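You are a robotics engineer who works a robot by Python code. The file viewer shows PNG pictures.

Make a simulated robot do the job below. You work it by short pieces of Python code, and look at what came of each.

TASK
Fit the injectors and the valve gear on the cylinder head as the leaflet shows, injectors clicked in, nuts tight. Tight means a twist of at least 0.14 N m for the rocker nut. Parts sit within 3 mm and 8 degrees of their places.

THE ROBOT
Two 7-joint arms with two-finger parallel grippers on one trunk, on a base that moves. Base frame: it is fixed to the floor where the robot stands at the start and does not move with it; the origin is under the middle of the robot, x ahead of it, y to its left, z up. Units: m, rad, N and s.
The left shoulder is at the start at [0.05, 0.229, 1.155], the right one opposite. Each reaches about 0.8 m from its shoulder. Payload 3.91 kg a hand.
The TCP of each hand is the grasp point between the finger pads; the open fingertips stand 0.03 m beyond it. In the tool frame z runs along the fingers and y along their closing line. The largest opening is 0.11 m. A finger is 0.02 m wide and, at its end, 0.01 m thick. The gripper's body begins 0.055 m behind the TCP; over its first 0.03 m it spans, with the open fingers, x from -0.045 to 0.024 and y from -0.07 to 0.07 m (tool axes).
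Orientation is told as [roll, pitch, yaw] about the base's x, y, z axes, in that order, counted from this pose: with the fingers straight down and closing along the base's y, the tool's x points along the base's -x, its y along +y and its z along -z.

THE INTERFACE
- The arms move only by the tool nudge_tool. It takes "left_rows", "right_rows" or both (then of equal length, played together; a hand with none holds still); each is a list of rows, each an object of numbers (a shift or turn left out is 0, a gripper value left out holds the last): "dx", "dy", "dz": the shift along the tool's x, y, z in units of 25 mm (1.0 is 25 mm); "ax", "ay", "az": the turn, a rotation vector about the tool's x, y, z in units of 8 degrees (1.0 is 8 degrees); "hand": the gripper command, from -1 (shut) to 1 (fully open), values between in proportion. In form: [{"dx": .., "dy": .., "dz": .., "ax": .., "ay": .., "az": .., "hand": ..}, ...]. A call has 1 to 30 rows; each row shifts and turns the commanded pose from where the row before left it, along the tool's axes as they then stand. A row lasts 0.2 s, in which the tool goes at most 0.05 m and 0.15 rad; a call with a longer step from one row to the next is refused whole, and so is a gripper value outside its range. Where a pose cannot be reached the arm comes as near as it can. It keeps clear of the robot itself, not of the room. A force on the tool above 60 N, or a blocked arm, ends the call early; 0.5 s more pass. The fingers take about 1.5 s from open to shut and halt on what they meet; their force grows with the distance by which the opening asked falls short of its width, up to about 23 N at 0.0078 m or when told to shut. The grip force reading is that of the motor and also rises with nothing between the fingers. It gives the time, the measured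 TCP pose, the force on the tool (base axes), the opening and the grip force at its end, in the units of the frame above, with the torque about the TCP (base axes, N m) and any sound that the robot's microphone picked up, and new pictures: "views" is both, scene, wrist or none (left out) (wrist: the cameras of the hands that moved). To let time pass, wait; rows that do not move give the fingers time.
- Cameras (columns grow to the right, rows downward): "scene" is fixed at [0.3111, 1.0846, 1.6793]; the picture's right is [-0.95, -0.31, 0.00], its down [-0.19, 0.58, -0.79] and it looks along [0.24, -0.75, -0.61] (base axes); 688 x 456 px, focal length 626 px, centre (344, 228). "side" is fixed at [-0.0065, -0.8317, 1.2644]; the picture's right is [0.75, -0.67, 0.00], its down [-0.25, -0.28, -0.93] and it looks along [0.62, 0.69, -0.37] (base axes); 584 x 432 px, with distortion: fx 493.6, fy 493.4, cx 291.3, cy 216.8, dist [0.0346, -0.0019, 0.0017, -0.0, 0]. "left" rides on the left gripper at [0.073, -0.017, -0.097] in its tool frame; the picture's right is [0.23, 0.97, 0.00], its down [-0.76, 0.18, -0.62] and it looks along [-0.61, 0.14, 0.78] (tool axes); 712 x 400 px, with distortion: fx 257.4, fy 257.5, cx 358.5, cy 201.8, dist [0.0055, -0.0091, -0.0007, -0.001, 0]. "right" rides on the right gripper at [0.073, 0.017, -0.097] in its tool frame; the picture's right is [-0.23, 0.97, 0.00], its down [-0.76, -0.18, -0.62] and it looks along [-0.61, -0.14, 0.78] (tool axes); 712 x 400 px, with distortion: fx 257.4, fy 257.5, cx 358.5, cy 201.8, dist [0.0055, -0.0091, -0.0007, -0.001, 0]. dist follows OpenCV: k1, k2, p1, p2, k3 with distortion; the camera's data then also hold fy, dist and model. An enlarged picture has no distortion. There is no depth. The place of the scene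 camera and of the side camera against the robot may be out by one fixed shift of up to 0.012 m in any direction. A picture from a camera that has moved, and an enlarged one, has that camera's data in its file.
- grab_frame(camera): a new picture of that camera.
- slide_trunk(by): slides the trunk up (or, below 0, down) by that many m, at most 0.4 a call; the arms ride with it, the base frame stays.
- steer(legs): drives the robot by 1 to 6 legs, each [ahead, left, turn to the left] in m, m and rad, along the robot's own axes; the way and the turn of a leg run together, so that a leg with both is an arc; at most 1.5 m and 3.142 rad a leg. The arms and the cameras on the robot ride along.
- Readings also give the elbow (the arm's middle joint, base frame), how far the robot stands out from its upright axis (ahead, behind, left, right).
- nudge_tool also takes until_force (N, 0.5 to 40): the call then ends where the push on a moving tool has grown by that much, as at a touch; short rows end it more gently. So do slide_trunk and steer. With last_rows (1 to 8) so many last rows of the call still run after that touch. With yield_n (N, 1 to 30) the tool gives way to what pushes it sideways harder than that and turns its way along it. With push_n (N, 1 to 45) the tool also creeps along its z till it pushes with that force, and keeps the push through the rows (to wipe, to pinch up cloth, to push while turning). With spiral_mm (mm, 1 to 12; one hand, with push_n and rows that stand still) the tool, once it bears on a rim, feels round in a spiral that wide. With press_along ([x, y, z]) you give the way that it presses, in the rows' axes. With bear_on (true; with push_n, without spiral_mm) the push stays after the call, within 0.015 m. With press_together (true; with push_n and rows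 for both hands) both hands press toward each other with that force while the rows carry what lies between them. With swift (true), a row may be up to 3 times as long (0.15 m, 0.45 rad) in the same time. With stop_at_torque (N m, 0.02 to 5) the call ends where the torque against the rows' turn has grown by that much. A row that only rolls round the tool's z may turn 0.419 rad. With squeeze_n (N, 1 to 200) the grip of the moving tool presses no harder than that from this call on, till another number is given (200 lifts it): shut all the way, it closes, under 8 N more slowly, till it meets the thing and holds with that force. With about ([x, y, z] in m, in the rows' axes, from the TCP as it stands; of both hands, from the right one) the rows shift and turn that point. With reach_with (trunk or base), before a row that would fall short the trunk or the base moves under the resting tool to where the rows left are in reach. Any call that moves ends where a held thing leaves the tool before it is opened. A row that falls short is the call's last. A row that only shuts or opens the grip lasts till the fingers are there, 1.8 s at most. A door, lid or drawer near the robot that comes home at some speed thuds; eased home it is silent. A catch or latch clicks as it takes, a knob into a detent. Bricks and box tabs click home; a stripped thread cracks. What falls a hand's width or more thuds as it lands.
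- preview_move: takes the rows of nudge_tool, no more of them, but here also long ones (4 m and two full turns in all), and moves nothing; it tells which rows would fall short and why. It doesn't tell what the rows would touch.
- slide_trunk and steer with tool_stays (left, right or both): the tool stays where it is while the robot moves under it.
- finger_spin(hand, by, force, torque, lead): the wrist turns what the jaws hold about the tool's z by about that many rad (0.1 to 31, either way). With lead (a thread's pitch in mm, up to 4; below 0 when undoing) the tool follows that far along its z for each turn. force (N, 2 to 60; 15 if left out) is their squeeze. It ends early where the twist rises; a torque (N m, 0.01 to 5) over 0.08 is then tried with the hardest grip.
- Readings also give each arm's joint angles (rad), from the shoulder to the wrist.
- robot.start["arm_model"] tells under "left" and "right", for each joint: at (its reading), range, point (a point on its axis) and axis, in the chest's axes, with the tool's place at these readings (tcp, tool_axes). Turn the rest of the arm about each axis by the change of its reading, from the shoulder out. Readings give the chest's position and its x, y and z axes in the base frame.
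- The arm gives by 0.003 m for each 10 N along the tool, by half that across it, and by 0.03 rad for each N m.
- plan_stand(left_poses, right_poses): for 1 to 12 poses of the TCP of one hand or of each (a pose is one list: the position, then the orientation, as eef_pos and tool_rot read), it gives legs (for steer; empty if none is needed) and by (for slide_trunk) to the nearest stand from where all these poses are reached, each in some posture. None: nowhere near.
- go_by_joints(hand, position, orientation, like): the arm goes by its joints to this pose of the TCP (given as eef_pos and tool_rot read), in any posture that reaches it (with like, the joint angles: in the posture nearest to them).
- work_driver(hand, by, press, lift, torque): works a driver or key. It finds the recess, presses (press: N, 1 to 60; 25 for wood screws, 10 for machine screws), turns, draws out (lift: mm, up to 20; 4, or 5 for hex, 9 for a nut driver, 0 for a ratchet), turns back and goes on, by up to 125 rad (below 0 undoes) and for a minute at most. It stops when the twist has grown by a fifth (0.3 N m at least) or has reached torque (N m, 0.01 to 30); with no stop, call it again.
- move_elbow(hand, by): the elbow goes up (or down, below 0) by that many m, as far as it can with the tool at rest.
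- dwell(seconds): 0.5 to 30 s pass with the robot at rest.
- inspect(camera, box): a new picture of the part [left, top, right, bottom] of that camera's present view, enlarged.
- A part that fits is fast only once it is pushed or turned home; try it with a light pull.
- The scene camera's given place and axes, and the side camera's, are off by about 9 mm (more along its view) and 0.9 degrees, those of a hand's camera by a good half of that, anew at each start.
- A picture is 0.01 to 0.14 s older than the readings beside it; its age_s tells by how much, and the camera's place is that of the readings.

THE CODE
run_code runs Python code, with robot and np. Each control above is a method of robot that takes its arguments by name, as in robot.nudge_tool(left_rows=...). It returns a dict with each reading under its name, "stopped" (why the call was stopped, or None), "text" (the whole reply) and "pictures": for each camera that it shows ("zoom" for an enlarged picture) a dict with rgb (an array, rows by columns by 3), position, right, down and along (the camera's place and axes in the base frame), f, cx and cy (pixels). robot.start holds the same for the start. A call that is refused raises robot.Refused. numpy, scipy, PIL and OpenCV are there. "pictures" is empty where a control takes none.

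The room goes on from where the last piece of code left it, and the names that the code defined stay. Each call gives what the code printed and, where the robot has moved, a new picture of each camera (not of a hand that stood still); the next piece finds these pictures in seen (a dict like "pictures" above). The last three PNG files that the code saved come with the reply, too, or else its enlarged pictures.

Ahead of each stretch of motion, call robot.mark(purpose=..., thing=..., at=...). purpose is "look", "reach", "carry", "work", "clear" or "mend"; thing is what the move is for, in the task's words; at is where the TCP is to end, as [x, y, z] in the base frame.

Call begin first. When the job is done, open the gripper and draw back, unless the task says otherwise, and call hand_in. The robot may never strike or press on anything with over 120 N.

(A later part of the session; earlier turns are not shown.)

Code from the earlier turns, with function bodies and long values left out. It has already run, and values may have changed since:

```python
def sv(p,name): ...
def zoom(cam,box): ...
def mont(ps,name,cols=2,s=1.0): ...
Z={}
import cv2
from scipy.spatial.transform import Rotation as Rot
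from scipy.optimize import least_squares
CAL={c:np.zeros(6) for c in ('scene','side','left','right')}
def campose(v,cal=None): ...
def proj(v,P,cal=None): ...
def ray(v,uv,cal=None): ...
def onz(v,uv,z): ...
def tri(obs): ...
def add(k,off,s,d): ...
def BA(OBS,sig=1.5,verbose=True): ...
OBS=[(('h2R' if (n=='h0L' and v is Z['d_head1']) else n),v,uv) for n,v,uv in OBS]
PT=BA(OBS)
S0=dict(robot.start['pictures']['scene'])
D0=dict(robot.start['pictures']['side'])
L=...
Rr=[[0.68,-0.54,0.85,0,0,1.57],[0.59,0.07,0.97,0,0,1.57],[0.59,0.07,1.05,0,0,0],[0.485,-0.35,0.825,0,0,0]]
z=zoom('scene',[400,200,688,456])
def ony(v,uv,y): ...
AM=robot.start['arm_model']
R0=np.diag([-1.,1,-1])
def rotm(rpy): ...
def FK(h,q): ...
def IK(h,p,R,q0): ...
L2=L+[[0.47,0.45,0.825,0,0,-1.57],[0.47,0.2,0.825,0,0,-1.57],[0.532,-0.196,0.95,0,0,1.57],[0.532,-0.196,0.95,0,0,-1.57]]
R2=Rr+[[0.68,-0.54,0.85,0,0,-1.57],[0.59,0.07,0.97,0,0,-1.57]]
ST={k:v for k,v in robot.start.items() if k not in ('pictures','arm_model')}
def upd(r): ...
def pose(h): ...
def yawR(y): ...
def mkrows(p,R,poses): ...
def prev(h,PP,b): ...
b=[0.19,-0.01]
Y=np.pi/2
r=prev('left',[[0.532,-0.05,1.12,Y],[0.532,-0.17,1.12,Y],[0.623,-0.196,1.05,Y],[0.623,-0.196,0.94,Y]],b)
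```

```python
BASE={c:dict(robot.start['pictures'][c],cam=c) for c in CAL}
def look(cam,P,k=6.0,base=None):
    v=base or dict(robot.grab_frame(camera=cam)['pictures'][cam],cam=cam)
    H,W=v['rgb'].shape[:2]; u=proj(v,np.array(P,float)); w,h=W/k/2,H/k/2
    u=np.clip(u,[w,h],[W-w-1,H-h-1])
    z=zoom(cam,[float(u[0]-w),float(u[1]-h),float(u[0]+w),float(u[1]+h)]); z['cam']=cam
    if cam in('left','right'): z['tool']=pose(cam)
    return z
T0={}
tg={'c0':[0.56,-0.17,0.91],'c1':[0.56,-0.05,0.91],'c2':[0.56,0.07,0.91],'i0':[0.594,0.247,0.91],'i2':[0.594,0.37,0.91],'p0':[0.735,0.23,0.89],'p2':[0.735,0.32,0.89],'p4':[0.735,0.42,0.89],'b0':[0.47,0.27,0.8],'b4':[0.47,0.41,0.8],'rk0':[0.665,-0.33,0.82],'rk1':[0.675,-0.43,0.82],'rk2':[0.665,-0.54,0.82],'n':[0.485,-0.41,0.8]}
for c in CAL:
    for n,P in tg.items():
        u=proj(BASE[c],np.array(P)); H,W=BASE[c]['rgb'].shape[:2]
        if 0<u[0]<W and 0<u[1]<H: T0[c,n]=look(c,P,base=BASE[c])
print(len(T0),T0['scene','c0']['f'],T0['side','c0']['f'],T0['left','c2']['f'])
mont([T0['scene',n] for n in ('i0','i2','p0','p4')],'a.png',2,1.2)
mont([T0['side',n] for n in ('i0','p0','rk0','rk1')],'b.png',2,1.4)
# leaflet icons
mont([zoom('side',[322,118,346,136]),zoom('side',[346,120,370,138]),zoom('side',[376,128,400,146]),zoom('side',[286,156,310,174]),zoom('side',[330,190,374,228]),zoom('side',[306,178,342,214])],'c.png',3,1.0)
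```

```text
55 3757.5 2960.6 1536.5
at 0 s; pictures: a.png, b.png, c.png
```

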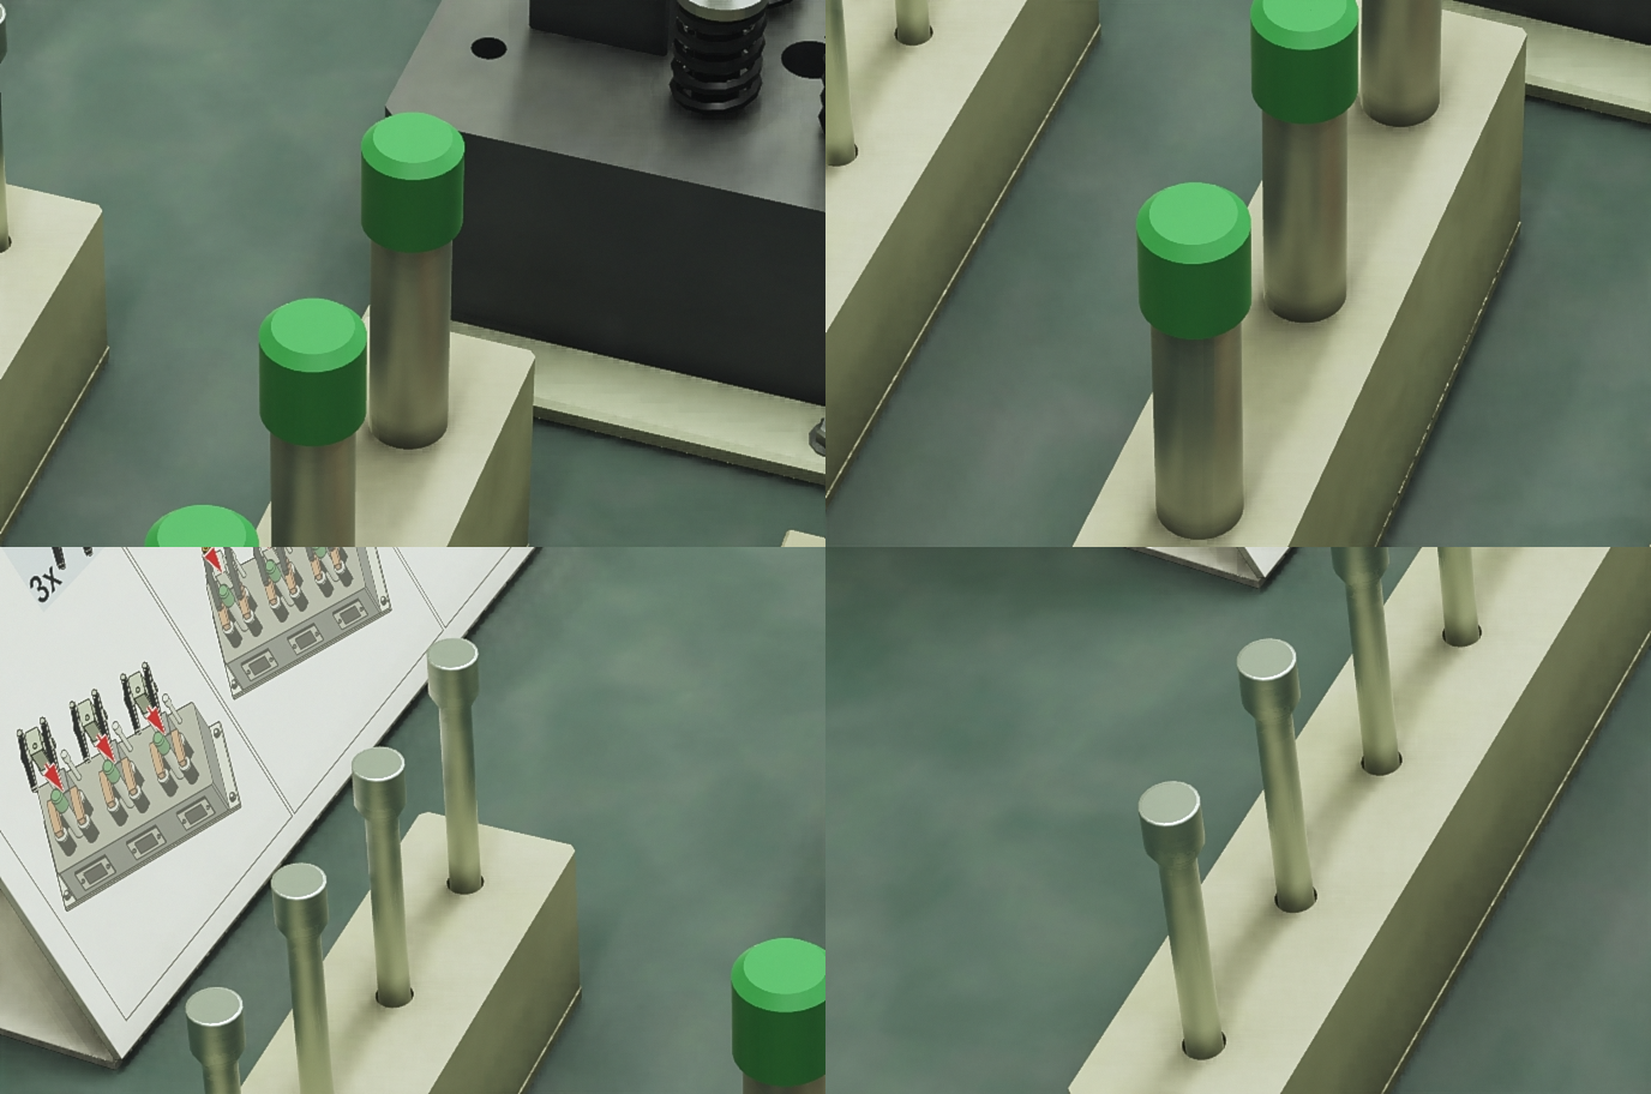

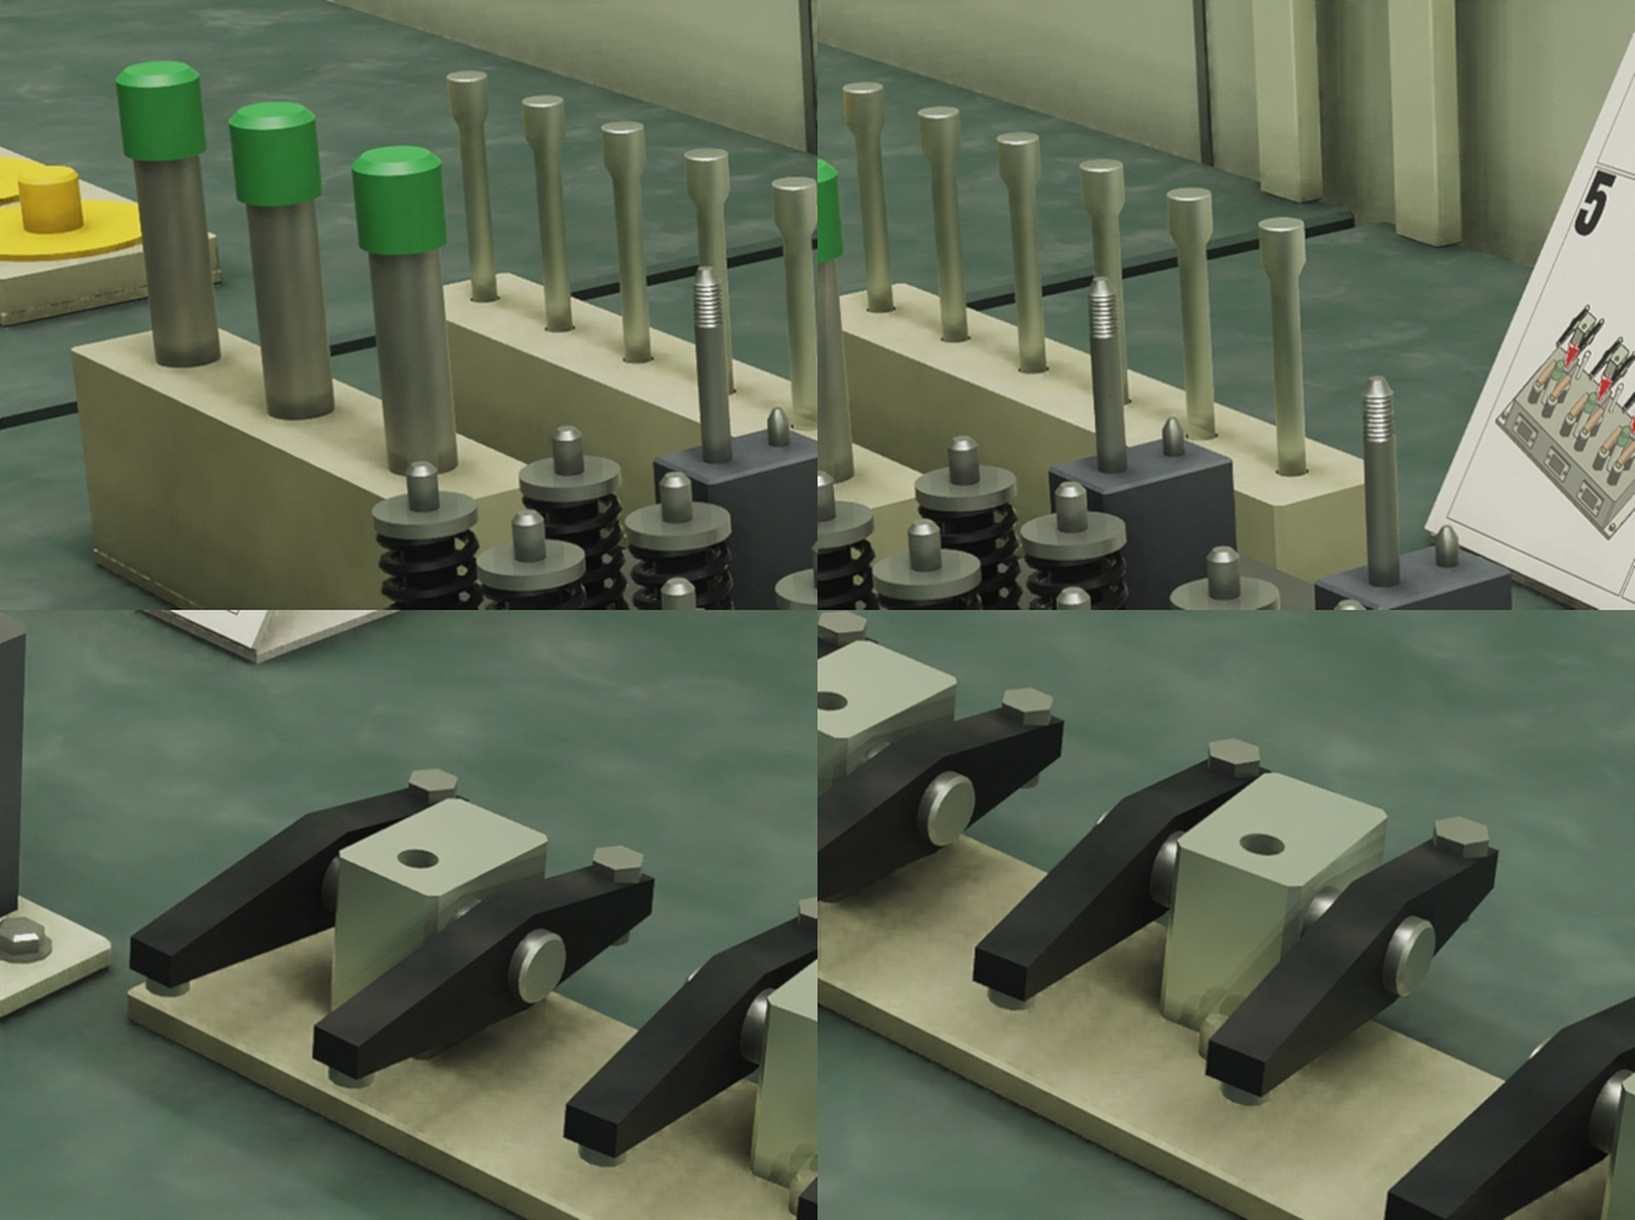

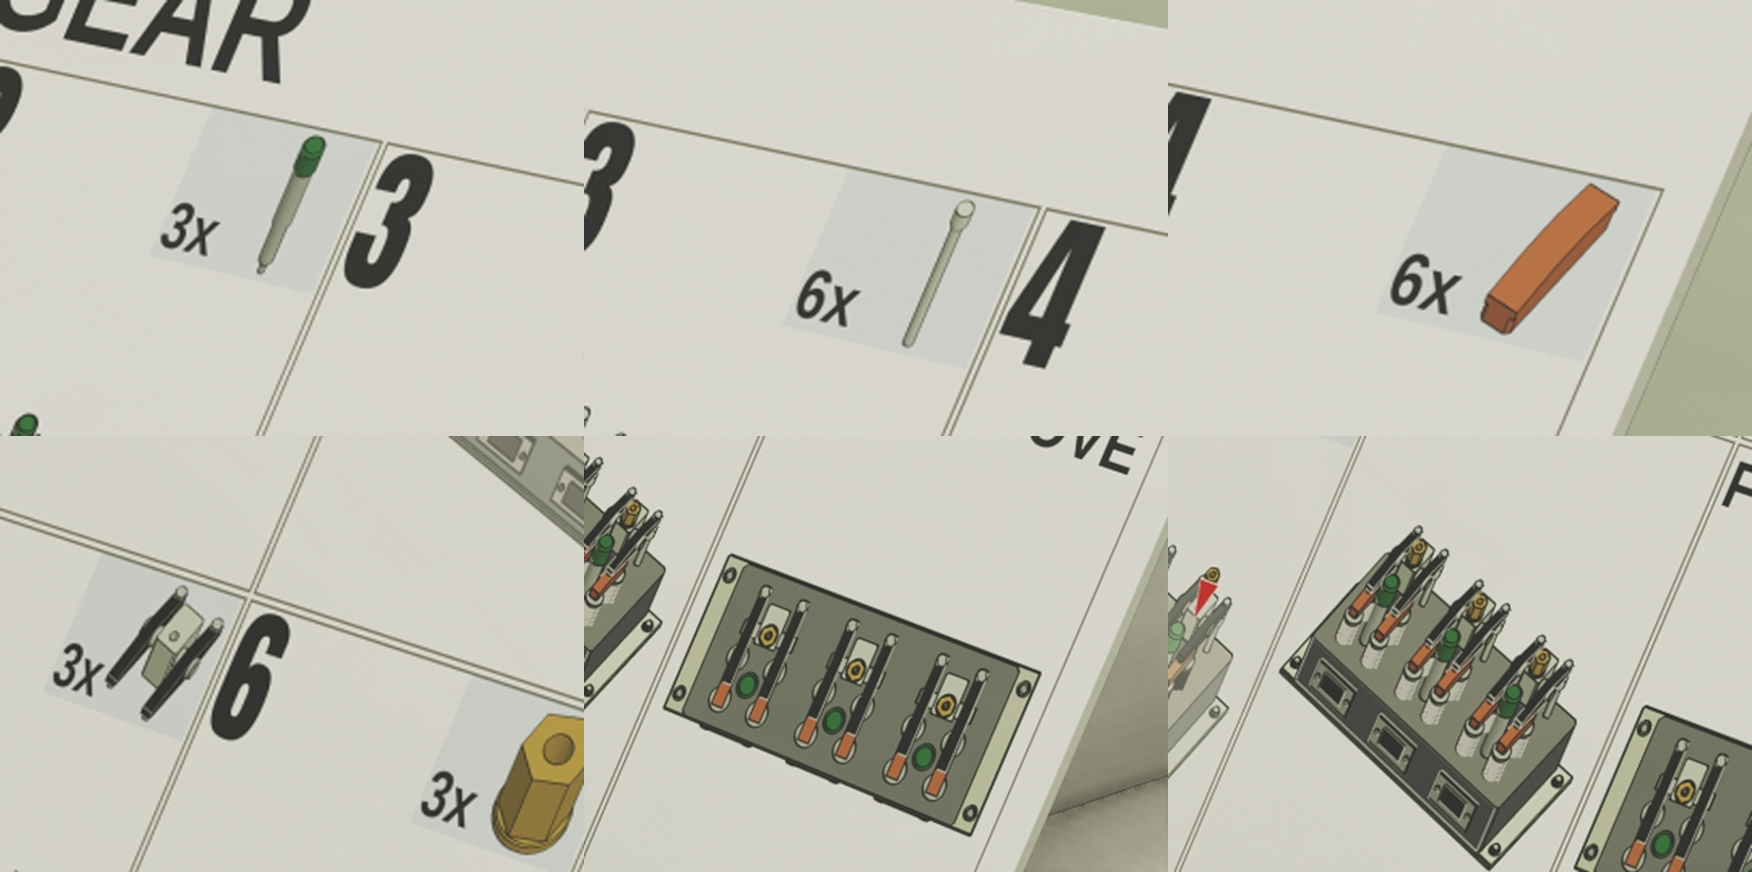

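```python
def show(r,h=None):
    ks=['time_s']
    for a in ([h] if h else ['left','right']): ks+=[a+'_eef_pos',a+'_tool_rot',a+'_contact_force',a+'_moment',a+'_width',a+'_grasp_force']
    print({k.split('_',1)[1] if h and k!='time_s' else k:r.get(k) for k in ks},'STOP:',r['stopped'])
    known=set(robot.start.keys())
    ex={k:v for k,v in r.items() if k not in known}
    if ex: print('  extra',ex)
robot.mark(purpose='reach',thing='injector',at=[0.498,0.160,1.176])
r=upd(robot.steer(legs=[[0.19,-0.01,0.0]])); print(r['text'])
```

```text
time_s: 1.8
left_eef_pos: [0.4953, 0.1587, 1.1753]
left_tool_rot: [0.001, 0.001, 0.002]
left_contact_force: [-1.6, 0.1, -0.5]
left_moment: [0.01, -0.01, 0.03]
left_width: 0.1099
left_grasp_force: 0.1
left_joint angles: [1.855, 0.784, -1.107, 2.1, -1.016, 2.011, -1.648]
left_elbow: [0.4597, 0.4268, 1.2302]
right_eef_pos: [0.5277, -0.1037, 1.1595]
right_tool_rot: [0.001, -0.002, 0.001]
right_contact_force: [0.1, -0.2, 0.0]
right_moment: [0.02, -0.04, -0.01]
right_width: 0.1103
right_grasp_force: 0.0
right_joint angles: [1.754, 0.499, -1.1, 1.953, -1.18, 2.011, -1.559]
right_elbow: [0.5086, -0.3709, 1.2162]
trunk travel left (down, up): [-0.375, 0.128]
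robot x, y, heading: [0.1826, -0.0077, -0.0]
stands out: [0.396, 0.295, 0.504, 0.429]
chest position: [0.1868, -0.0101, 1.155]
chest axes: [[1.0, 0.0, -0.0005], [0.0, 1.0, 0.0], [0.0005, 0.0, 1.0]]
at 2 s; pictures: scene, right, left, side
```

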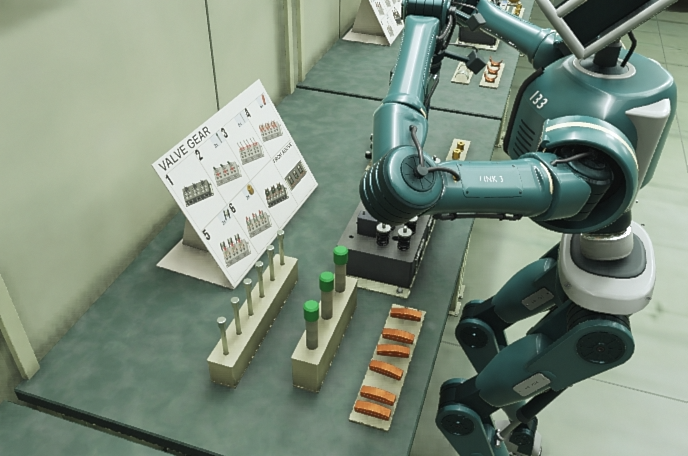

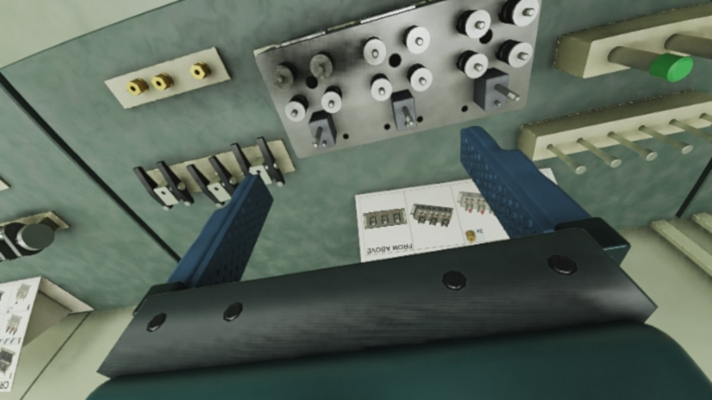

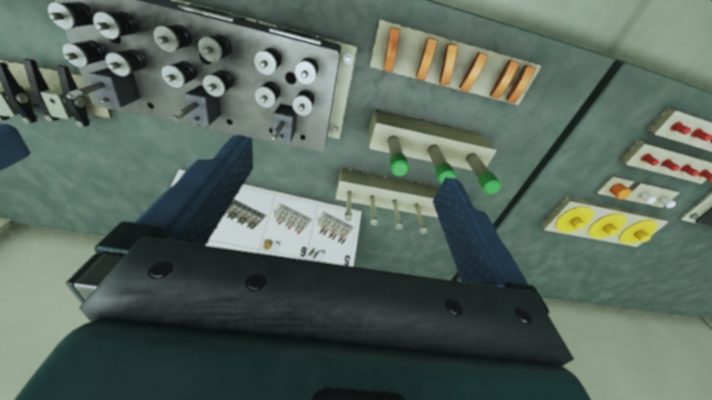

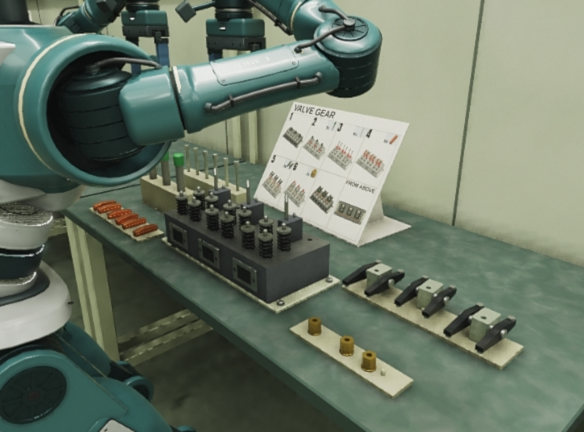

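```python
T1={}
def base(cam): return dict(robot.grab_frame(camera=cam)['pictures'][cam],cam=cam)
for c in ('left','right'):
    b=base(c)
    for n,P in tg.items():
        u=proj(b,np.array(P)); H,W=b['rgb'].shape[:2]
        if 0<u[0]<W and 0<u[1]<H: T1[c,n]=look(c,P,k=3.5,base=b)
from scipy.ndimage import map_coordinates,gaussian_filter
def img(v):
    if 'fl' not in v: v['fl']=np.stack([gaussian_filter(v['rgb'][...,i].astype(np.float32),0.9) for i in range(3)],-1)
    return v['fl']
def samp(v,uv):
    I=img(v); return np.stack([map_coordinates(I[...,i],[uv[...,1],uv[...,0]],order=1,mode='nearest') for i in range(3)],-1)
def circ(c,r,n=24,R=np.eye(3)):
    a=np.arange(n)*2*np.pi/n+0.1
    d=np.c_[np.cos(a),np.sin(a),0*a]@R.T; t=np.c_[-np.sin(a),np.cos(a),0*a]@R.T
    return np.array(c)+r*d,t
def seg(a,b,n=8):
    a,b=np.array(a,float),np.array(b,float); s=np.linspace(0.12,0.88,n)[:,None]
    return a+(b-a)*s,np.tile((b-a)/np.linalg.norm(b-a),(n,1))
def sil(a,b,r,cp,n=6):
    a,b=np.array(a,float),np.array(b,float);P,T=seg(a,b,n); t=T[0]
    w=cp-a; w=w-t*(w@t); D=np.linalg.norm(w); w/=D; s=np.cross(t,w); k=r/D
    o1=r*(k*w+np.sqrt(1-k*k)*s); o2=r*(k*w-np.sqrt(1-k*k)*s)
    return np.r_[P+o1,P+o2],np.r_[T,T]
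def cat(L): return np.concatenate([l[0] for l in L]),np.concatenate([l[1] for l in L])
def occl(P,cp,cyls,margin=0.0008):
    # vertical cylinders (x,y,r,z0,z1) between point and camera
    d=cp-P; hid=np.zeros(len(P),bool)
    for x,y,r,z0,z1 in cyls:
        t0=np.maximum((z0-P[:,2])/d[:,2],0.004); t1=(z1-P[:,2])/d[:,2]
        o=P[:,:2]-[x,y]; ts=np.clip(-(o*d[:,:2]).sum(1)/(d[:,:2]**2).sum(1),t0,np.maximum(t0,t1))
        hid|=(t1>t0)&(np.linalg.norm(o+d[:,:2]*ts[:,None],axis=1)<r+margin)
    return hid
def findedge(v,P,T,rng,thr=4.0,noblue=True,cal=None):
    u=proj(v,P,cal); t=proj(v,P+T*1e-4,cal)-u; t/=np.linalg.norm(t,axis=1)[:,None]+1e-12; n=np.c_[-t[:,1],t[:,0]]
    s=np.arange(-rng-1,rng+1.01,0.5); uv=u[:,None]+s[None,:,None]*n[:,None]
    I=(samp(v,uv)+samp(v,uv+t[:,None]*1.2)+samp(v,uv-t[:,None]*1.2))/3
    g=np.linalg.norm(I[:,2:]-I[:,:-2],axis=2)/np.sqrt(3); s=s[1:-1]
    k=np.argmax(g*np.exp(-0.5*(s/(rng*0.9))**2),1); i=np.arange(len(P))
    for _ in range(3):
        k=np.clip(k,1,len(s)-2); k=k+np.where(g[i,k+1]>g[i,k],1,np.where(g[i,k-1]>g[i,k],-1,0))
    ok=(k>0)&(k<len(s)-1); k=np.clip(k,1,len(s)-2)
    a,b,c=g[i,k-1],g[i,k],g[i,k+1]; off=s[k]+0.5*np.clip(0.5*(a-c)/(a-2*b+c-1e-9),-1,1)
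    H,W=v['rgb'].shape[:2]
    ok&=(b>thr)&(u[:,0]>rng+2)&(u[:,0]<W-rng-3)&(u[:,1]>rng+2)&(u[:,1]<H-rng-3)
    if noblue and v['cam'] in('left','right'): ok&=~((I[...,2]>I[...,0]*1.45+6)&(I[...,2]>I[...,1]*1.05)).any(1)
    return u+off[:,None]*n,n,ok
def draw(v,P,col=(255,0,0),im=None,r=1):
    im=np.ascontiguousarray(v['rgb']).astype(np.uint8).copy() if im is None else im
    for u in np.atleast_2d(proj(v,np.atleast_2d(P))):
        if np.all(np.abs(u)<5000): cv2.circle(im,(int(round(u[0]*16)),int(round(u[1]*16))),int(r*16),col,-1,cv2.LINE_AA,4)
    return im
G=dict(x=0.5318,y=-0.0512,z=0.864,yaw=0.002,pitch=0.1195,vx=0.022,vy=0.026,rz=0.044,rr=0.013,hx=0.0905,hy=0.026,hr=0.0047,ir=0.0085,sx=0.0516,sr=0.004)
def Hd(P,g=None):
    g=g or G; return np.array(P,float)@Rot.from_euler('z',g['yaw']).as_matrix().T+[g['x'],g['y'],g['z']]
def headmodel(g,cp):
    L=[]
    for c in (-1,0,1):
        y=c*g['pitch']
        for a in (-1,1):
            for b in (-1,1): L.append(circ([a*g['vx'],y+b*g['vy'],g['rz']],g['rr'],20))
            L.append(circ([g['hx'],y+a*g['hy'],0],g['hr'],12))
        L.append(circ([0,y,0],g['ir'],16))
    P,T=cat(L); Rz=Rot.from_euler('z',g['yaw']).as_matrix(); return Hd(P,g),T@Rz.T
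def headocc(g=None):
    g=g or G; C=[]
    for c in (-1,0,1):
        y=c*g['pitch']
        for a in (-1,1):
            for b in (-1,1):
                p=Hd([a*g['vx'],y+b*g['vy'],0],g); C+=[(p[0],p[1],0.013,p[2],p[2]+g['rz']-0.0003),(p[0],p[1],0.0037,p[2],p[2]+0.054)]
        for x in (0.052,0.068):
            p=Hd([x,y,0],g); C.append((p[0],p[1],0.017,p[2],p[2]+0.044))
        p=Hd([0.052,y,0],g); C.append((p[0],p[1],0.004,p[2],p[2]+0.098))
    return C
ims=[]
for v in (T1['left','c2'],T1['right','c1'],T0['scene','c1'],T0['side','c1']):
    cp=campose(v)[0];P,T=headmodel(G,cp); ims.append(draw(v,P[~occl(P,cp,headocc())]))
mont(ims,'a.png',2,1.2)
```

```text
at 2 s; pictures: a.png
```

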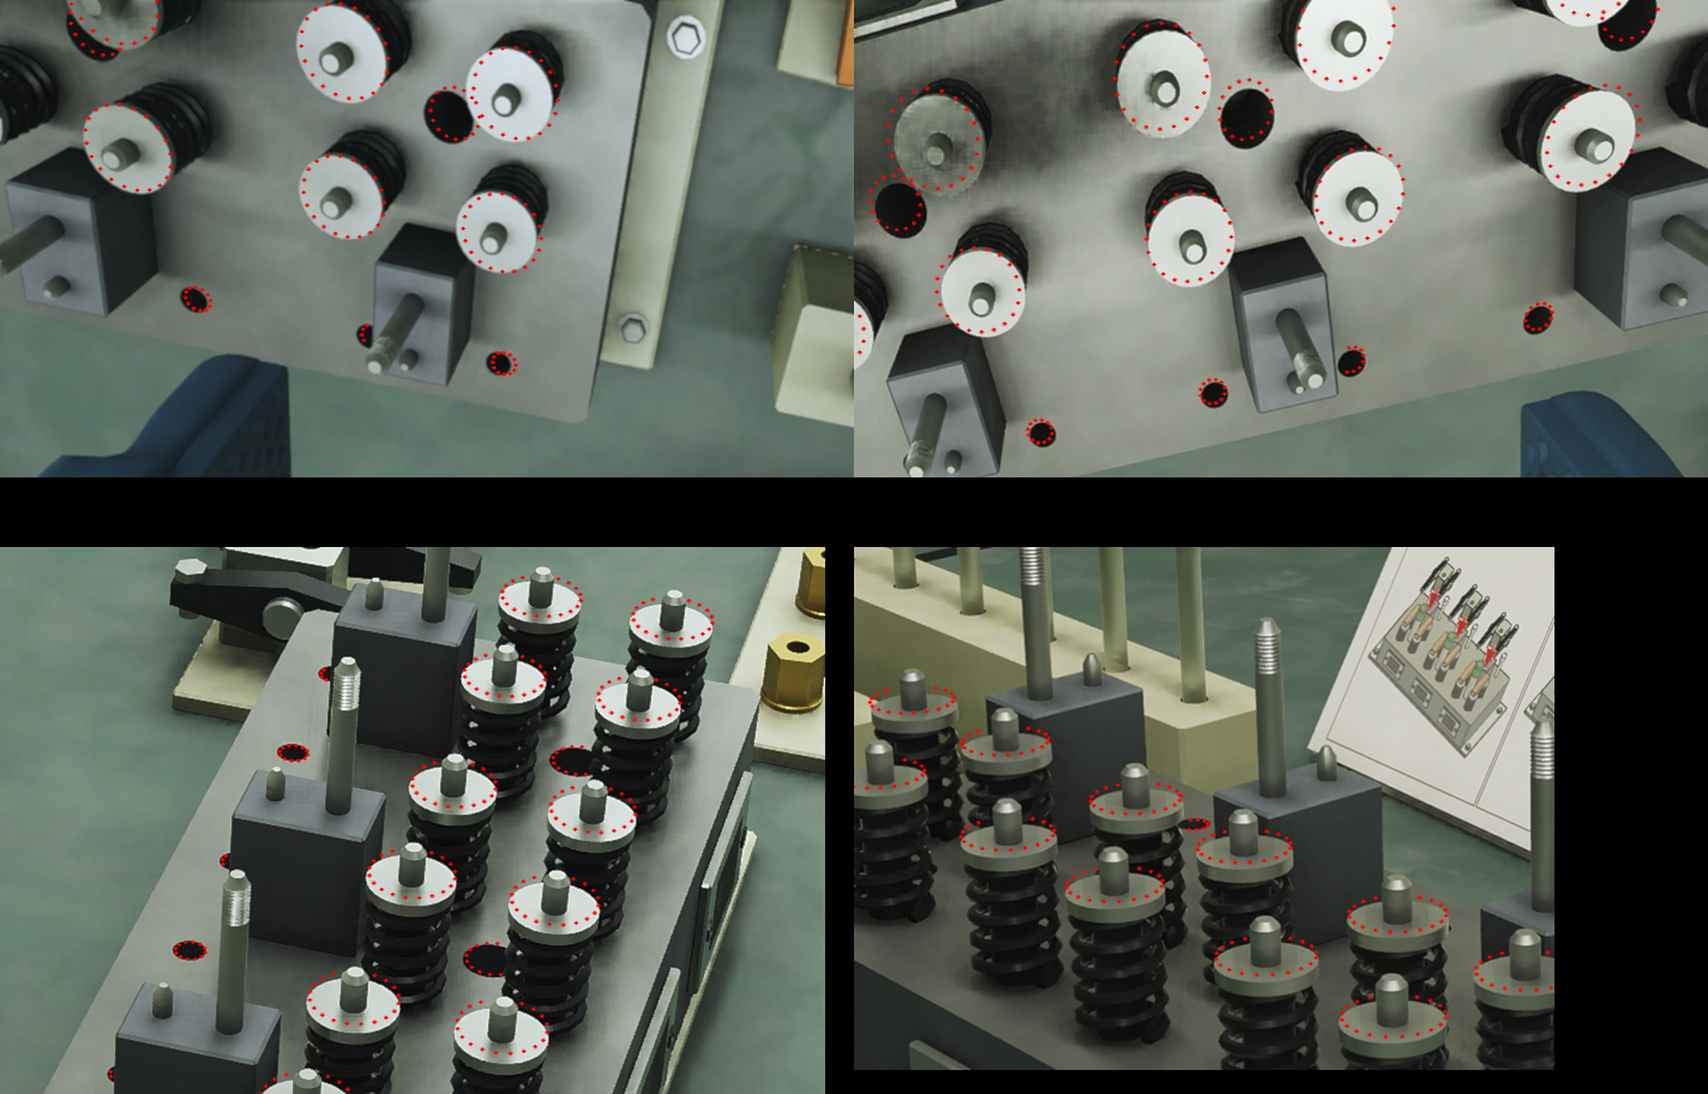

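```python
STOP={}
def skey(v): return (v['cam'],)+tuple(np.round(v['position'],4))+tuple(np.round(v['along'],3))
def campose(v,cal=None):
    if 'Rn' not in v:
        R=np.array([v['right'],v['down'],v['along']]).T; u,s,vt=np.linalg.svd(R); v['Rn']=u@vt; v['key']=skey(v)
    cal=cal or CAL; c=cal[v['cam']]
    s=cal.get(v['key'],STOP.get(v['key']))
    if s is not None: c=c+s
    R=v['Rn']; return np.array(v['position'])+R@c[:3],R@cv2.Rodrigues(np.array(c[3:],float))[0]
G['rz']=0.042; G['hr']=0.0045; G['ir']=0.008
G.update(icr=0.013,iz=0.950,pr=0.006,pz=0.9215)
for k in range(3): G['ix%d'%k],G['iy%d'%k]=PT['i%d'%k][:2]
for k in range(6): G['px%d'%k],G['py%d'%k]=(PT['p%d'%k][:2] if k>=3 else (0.735,0.347-0.05*(3-k)))
def model(g,cp):
    L=[headmodel(g,cp)]
    for k in range(3):
        c=[g['ix%d'%k],g['iy%d'%k],g['iz']]
        L.append(circ(c,g['icr'],20)); L.append(sil(np.array(c)-[0,0,0.022],c,g['icr'],cp,5))
    for k in range(6): L.append(circ([g['px%d'%k],g['py%d'%k],g['pz']],g['pr'],12))
    return cat(L)
PRI={'scene':[.009,.009,.012]+[.012]*3,'side':[.009,.009,.012]+[.012]*3,'left':[.003,.003,.004]+[.006]*3,'right':[.003,.003,.004]+[.006]*3}
def edgeBA(views,free,rngs=(8,5,3),mdl=None,fixed=None,stopsig=(.0005,.0012)):
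    mdl=mdl or model; cams=['scene','side','left','right']
    for v in views: campose(v)
    keys=sorted({v['key'] for v in views if v['cam'] in('left','right')})
    for rng in rngs:
        E=[]
        for v in views:
            if v.get('E') is not None: E.append((v,)+v['E']); continue
            cp=campose(v)[0];P,T=mdl(G,cp); u,n,ok=findedge(v,P,T,rng*min(1,v['f']/900+0.2)); ok&=~occl(P,cp,headocc())
            if 'mask' in v: ok&=v['mask'](P)
            if ok.sum()>5: E.append((v,u[ok],n[ok],ok))
        def un(x):
            cal={c:x[6*i:6*i+6] for i,c in enumerate(cams)}
            for i,k in enumerate(keys): cal[k]=x[24+6*i:30+6*i]
            g=dict(G); g.update(zip(free,x[24+6*len(keys):])); return cal,g
        def f(x):
            cal,g=un(x); r=[]; cache={}
            for v,u,n,ok in E:
                if v['key'] not in cache: cache[v['key']]=mdl(g,campose(v,cal)[0])[0]
                r.append(((proj(v,cache[v['key']][ok],cal)-u)*n).sum(1)/1.0)
            r=np.concatenate(r); r=np.sign(r)*np.sqrt(0.5*np.log1p(r*r/0.5))
            return np.concatenate([r]+[cal[c]/np.array(PRI[c]) for c in cams]+[cal[k]/np.repeat(stopsig,3) for k in keys])
        x0=np.concatenate([CAL[c] for c in cams]+[STOP.get(k,np.zeros(6)) for k in keys]+[[G[k] for k in free]])
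        s=least_squares(f,x0,x_scale=1e-3,max_nfev=12,diff_step=None)
        cal,g=un(s.x); G.update(g)
        for c in cams: CAL[c]=cal[c].copy()
        for k in keys: STOP[k]=cal[k].copy()
        n=sum(len(e[1]) for e in E); print(rng,n,'med',np.median(np.abs(s.fun[:n])).round(3))
    try: sd=np.sqrt(np.diag(np.linalg.inv(s.jac.T@s.jac+1e-3*np.eye(len(x0)))))
    except Exception: sd=0*x0
    for i,c in enumerate(cams): print(c,CAL[c],'sd',sd[6*i:6*i+6])
    for k in keys: print(k[0],np.array(k[1:4]),STOP[k])
    print({k:round(float(G[k]),4) for k in free}); print('sd',sd[24+6*len(keys):][:4])
import time;t=time.time()
VIEWS=[v for (c,n),v in list(T0.items())+list(T1.items()) if n[0] in 'cip']
edgeBA(VIEWS,[k for k in G if k not in('sx','sr')],rngs=(9,5,3)); print(time.time()-t)
ims=[]
for v in (T1['left','c2'],T1['right','c1'],T1['left','p2'],T0['scene','p2']):
    cp=campose(v)[0];P,T=model(G,cp); ims.append(draw(v,P[~occl(P,cp,headocc())]))
mont(ims,'a.png',2,1.2)
```

```text
9 4810 med 0.227
5 5074 med 0.181
3 5087 med 0.173
scene [-0.0125  0.0032  0.0154  0.009   0.0051 -0.0162] sd [0.0032 0.0024 0.0037 0.0004 0.0017 0.0014]
side [0.0073 0.0047 0.0048 0.0057 0.0035 0.0039] sd [0.003  0.0025 0.0033 0.0004 0.002  0.0009]
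left [ 0.0047 -0.0012 -0.005   0.0062 -0.0026  0.0047] sd [0.0021 0.002  0.0026 0.001  0.0016 0.0018]
right [-0.003   0.0019  0.0026  0.0109  0.0002  0.007 ] sd [0.0021 0.002  0.0026 0.001  0.0016 0.0018]
left [0.2359 0.1514 1.2723] [-0.0005 -0.0001  0.      0.0002  0.      0.0001]
left [0.4231 0.1402 1.2717] [ 0.0006  0.0001 -0.0001  0.     -0.0001  0.    ]
right [ 0.2672 -0.075   1.257 ] [ 0.0001 -0.0001  0.0001 -0.0003  0.0008 -0.0007]
right [ 0.4543 -0.0847  1.2564] [-0.0002  0.0002 -0.0001  0.0007 -0.0008  0.001 ]
{'x': 0.5312, 'y': -0.0521, 'z': 0.8593, 'yaw': -0.0004, 'pitch': 0.1199, 'vx': 0.022, 'vy': 0.026, 'rz': 0.042, 'rr': 0.0135, 'hx': 0.09, 'hy': 0.026, 'hr': 0.0051, 'ir': 0.0088, 'icr': 0.0129, 'iz': 0.9492, 'pr': 0.0071, 'pz': 0.9186, 'ix0': 0.5942, 'iy0': 0.2476, 'ix1': 0.5943, 'iy1': 0.3226, 'ix2': 0.5943, 'iy2': 0.3975, 'px0': 0.7341, 'py0': 0.1976, 'px1': 0.7341, 'py1': 0.2475, 'px2': 0.7342, 'py2': 0.2974, 'px3': 0.7342, 'py3': 0.3474, 'px4': 0.7342, 'py4': 0.3974, 'px5': 0.7342, 'py5': 0.4473}
sd [0.0023 0.0021 0.0027 0.0021]
73.07176947593689
at 2 s; pictures: a.png
```

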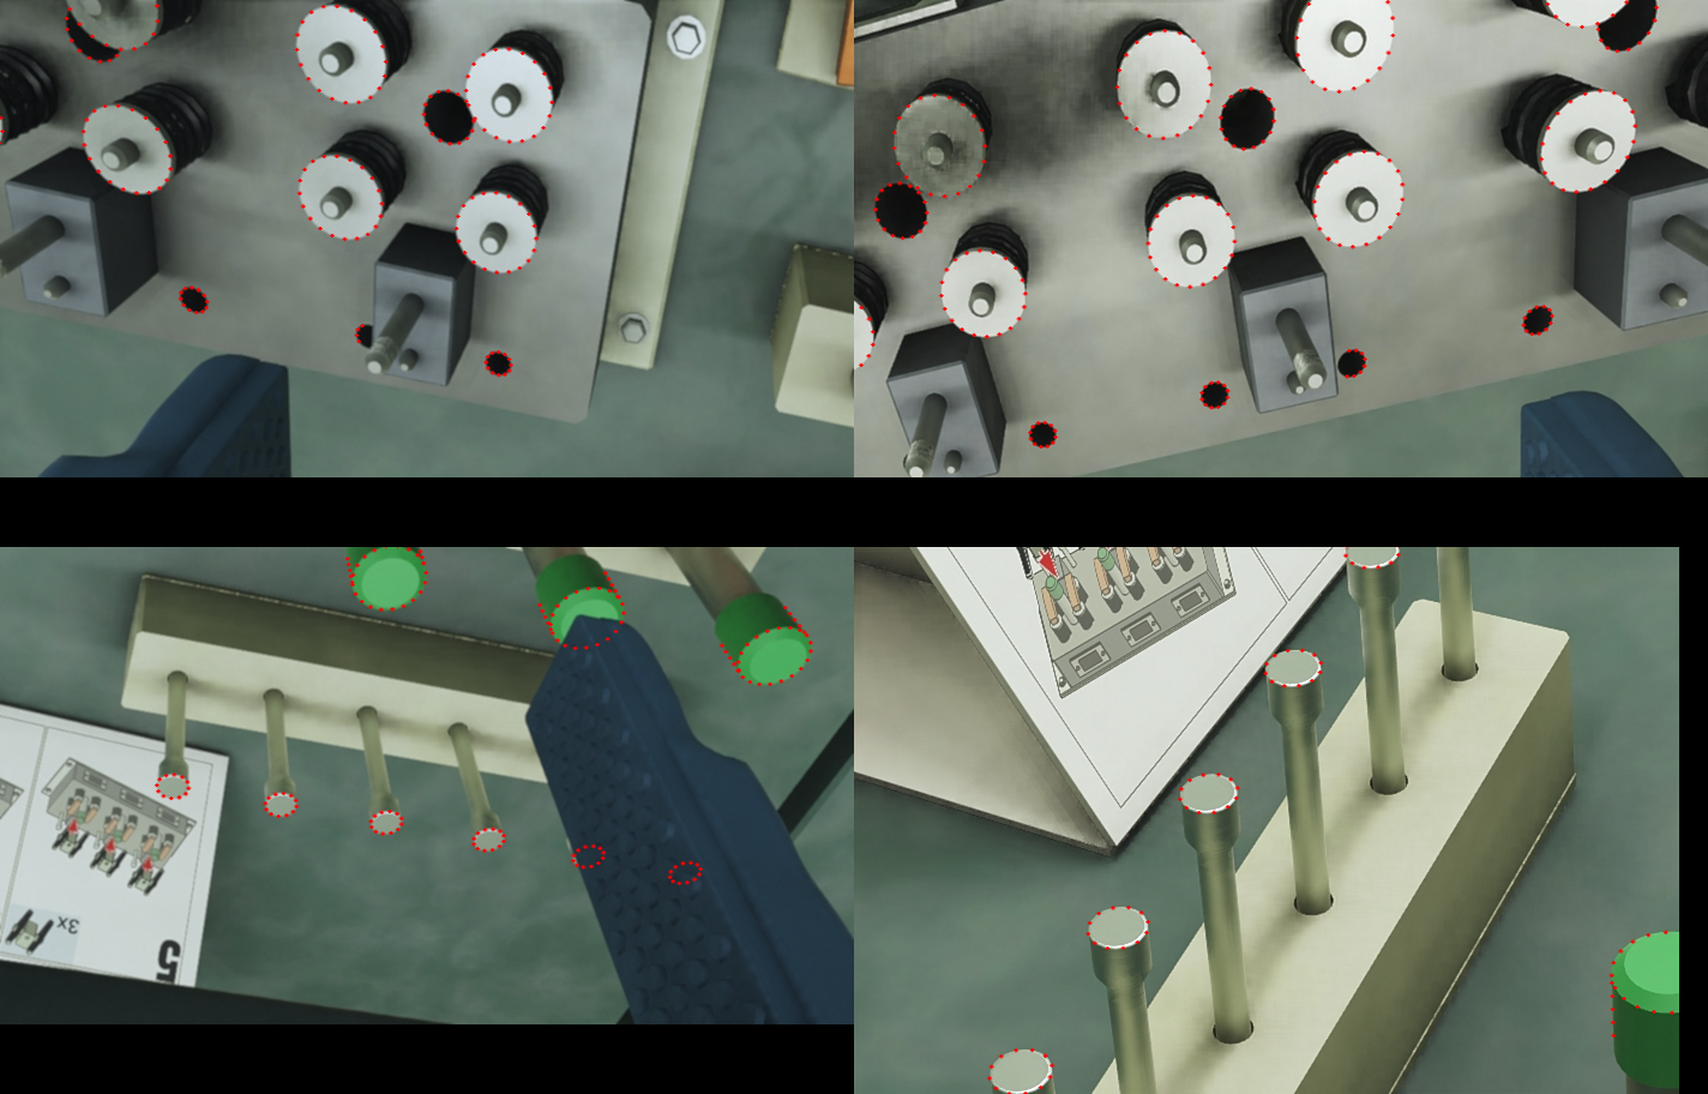

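```python
from scipy.spatial.transform import Slerp
def gv(w): return float(np.clip(2*w/0.11-1,-1,1))
def plan(h,wps,v=0.04,a=0.014,blend=0.04,n=None,vend=None,start=None):
    # wps: (pos, R or yaw or None, opening or None); corner-rounded path with eased speed
    p0,Rs=start or pose(h); Ps=[p0];Rr=[Rs];Ws=[None]
    for P,R,w in wps:
        Ps.append(np.array(P,float)); Rr.append(Rr[-1] if R is None else yawR(R) if np.ndim(R)==0 else R); Ws.append(w)
    m=len(Ps)-1; L=[max(np.linalg.norm(Ps[i+1]-Ps[i]),1e-6) for i in range(m)]
    bl=[0]+[min(blend if np.ndim(blend)==0 else blend[i-1],L[i-1]*(0.5 if i>1 else .95),L[i]*(0.5 if i<m-1 else .95)) for i in range(1,m)]+[0]
    pts=[];par=[]
    for i in range(m):
        s0,s1=bl[i]/L[i],1-bl[i+1]/L[i]
        for s in np.linspace(s0,s1,30): pts.append(Ps[i]+(Ps[i+1]-Ps[i])*s); par.append(i+s)
        if i<m-1:
            A=pts[-1];C=Ps[i+1]+(Ps[i+2]-Ps[i+1])*bl[i+1]/L[i+1]; pa=par[-1];pc=i+1+bl[i+1]/L[i+1]
            for s in np.linspace(0,1,16)[1:-1]: pts.append((1-s)**2*A+2*s*(1-s)*Ps[i+1]+s*s*C); par.append(pa+(pc-pa)*s)
    pts=np.array(pts);par=np.array(par); sl=Slerp(np.arange(m+1),Rot.from_matrix(Rr)); rots=sl(np.clip(par,0,m))
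    ds=np.maximum(np.linalg.norm(np.diff(pts,axis=0),axis=1),(rots[:-1].inv()*rots[1:]).magnitude()*v/0.135)+1e-9
    S=np.r_[0,np.cumsum(ds)]; N=1
    while True:
        k=np.arange(N); pr=np.minimum(np.minimum(v,a*(k+.6)),a*(N-k-.4) if vend is None else vend+a*(N-k-1))
        if pr.sum()>=S[-1] and (n is None or N>=n): break
        N+=1
    ss=np.cumsum(pr)/pr.sum()*S[-1]; out=[]
    for s in ss:
        t=float(np.clip(np.interp(s,S,par),0,m)); w=Ws[int(np.clip(np.ceil(t-1e-9),1,m))]
        out.append((np.array([np.interp(s,S,pts[:,j]) for j in range(3)]),sl(t).as_matrix(),None if w is None else gv(w)))
    return mkrows(p0,Rs,out)
def run(h,rows,**kw):
    r=upd(robot.nudge_tool(**{h+'_rows':rows},**kw)); show(r,h); return r
def go(h,wps,v=0.04,a=0.014,blend=0.04,vend=None,**kw):
    return run(h,plan(h,wps,v,a,blend,vend=vend),**kw)
Y=np.pi/2
wl=[([G['ix0'],G['iy0'],1.025],Y,0.05)]; wr=[([0.58,-0.45,1.16],0.0,None)]
n=max(len(plan('left',wl)),len(plan('right',wr)))
lr,rr=plan('left',wl,n=n),plan('right',wr,n=n); print(n,robot.preview_move(left_rows=lr,right_rows=rr)['text'])
robot.mark(purpose='reach',thing='injector',at=[G['ix0'],G['iy0'],1.025])
r=upd(robot.nudge_tool(left_rows=lr,right_rows=rr)); print(r['text'])
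```

```text
15 every row is in reach
time_s: 6.0
left_eef_pos: [0.5928, 0.2484, 1.0245]
left_tool_rot: [0.003, 0.0, 1.569]
left_contact_force: [-0.5, 1.0, 0.1]
left_moment: [0.0, 0.01, -0.02]
left_width: 0.0498
left_grasp_force: 0.0
left_joint angles: [1.817, 1.058, -1.665, 2.004, -1.41, 1.63, -0.627]
left_elbow: [0.403, 0.4766, 1.1963]
right_eef_pos: [0.5784, -0.4491, 1.1593]
right_tool_rot: [0.001, -0.002, 0.001]
right_contact_force: [0.3, -0.1, 0.6]
right_moment: [0.01, 0.0, -0.01]
right_width: 0.1103
right_grasp_force: 0.0
right_joint angles: [2.257, 1.292, -1.775, 1.639, -1.34, 2.011, -2.761]
right_elbow: [0.3185, -0.5311, 1.2165]
left joints allow a turn about the tool's z of: [2.269, -3.665]
right joints allow a turn about the tool's z of: [5.76, -0.175]
trunk travel left (down, up): [-0.375, 0.128]
robot x, y, heading: [0.1831, -0.0077, -0.0]
stands out: [0.462, 0.295, 0.553, 0.58]
chest position: [0.1869, -0.0102, 1.1553]
chest axes: [[1.0, 0.0, 0.0], [0.0, 1.0, 0.0], [0.0, 0.0, 1.0]]
at 6 s; pictures: scene, right, left, side
```

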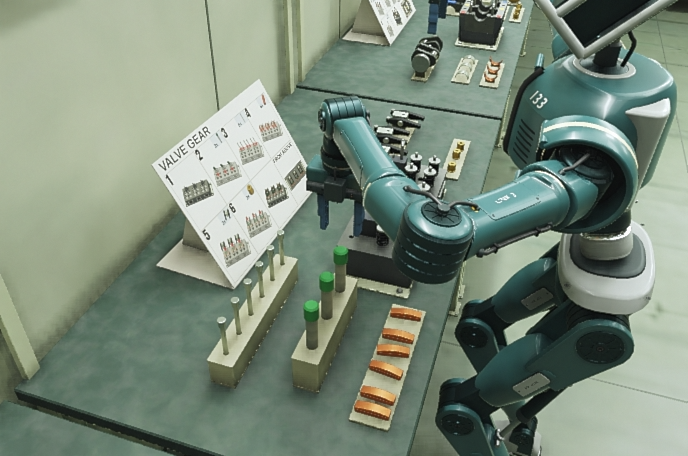

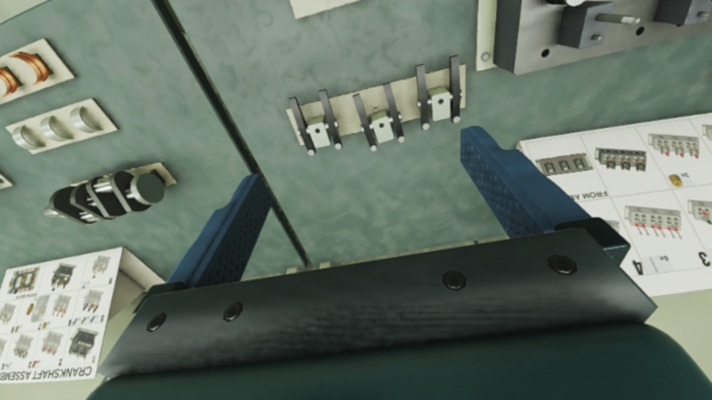

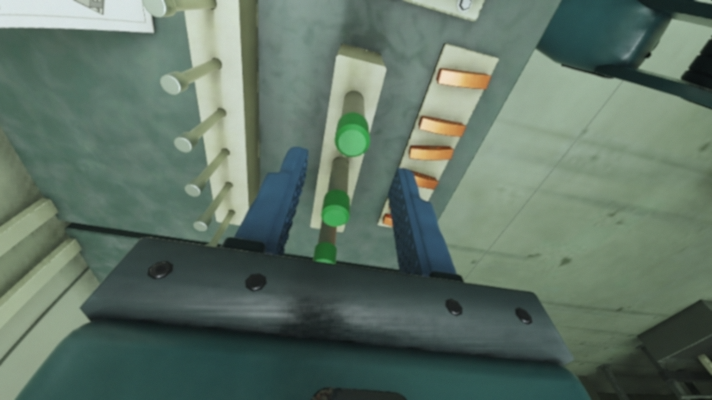

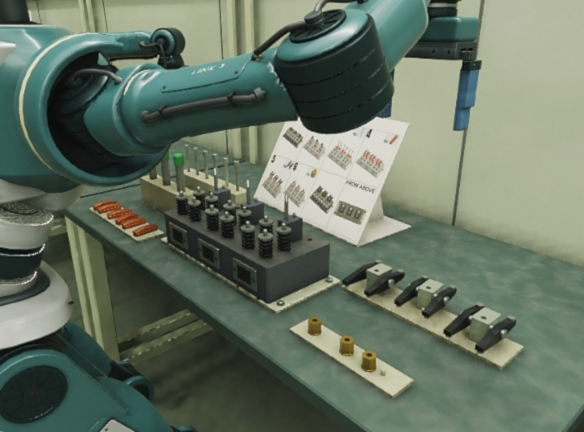

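```python
T2={}
b=base('left')
for n,P in dict(i0=[0.594,0.26,0.94],i1=[0.594,0.36,0.94],p1=[0.734,0.235,0.91],p3=[0.734,0.36,0.91],b0=[0.47,0.25,0.8],b3=[0.47,0.36,0.8]).items(): T2['left',n]=look('left',P,k=3.5,base=b)
b=base('right')
for n,P in dict(c0=[0.6,-0.17,0.87],c1=[0.6,-0.06,0.87],rk0=[0.665,-0.33,0.82],rk1=[0.675,-0.43,0.82],rk2=[0.665,-0.54,0.82]).items(): T2['right',n]=look('right',P,k=4.5,base=b)
fl=look('scene',[0.593,0.248,1.02],base=BASE['scene']); fr=look('side',[0.578,-0.449,1.165],k=4,base=BASE['side'])
fw=look('left',[0.593,0.248,1.0],k=3)
def toolpts(h,w,tool=None):
    p,R=tool or pose(h); L=[]
    for s in(-1,1):
        for x in(-.01,.01):
            for y in (w/2,w/2+.01): L.append([x,s*y,.03])
    return p+np.array(L)@R.T
mont([draw(fl,toolpts('left',0.0498),r=1.5),draw(fr,toolpts('right',0.11),r=1.5),draw(fw,toolpts('left',0.0498),r=1.5),draw(T2['left','i0'],model(G,campose(fw)[0])[0])],'a.png',2,1.2)
```

```text
at 6 s; pictures: a.png
```

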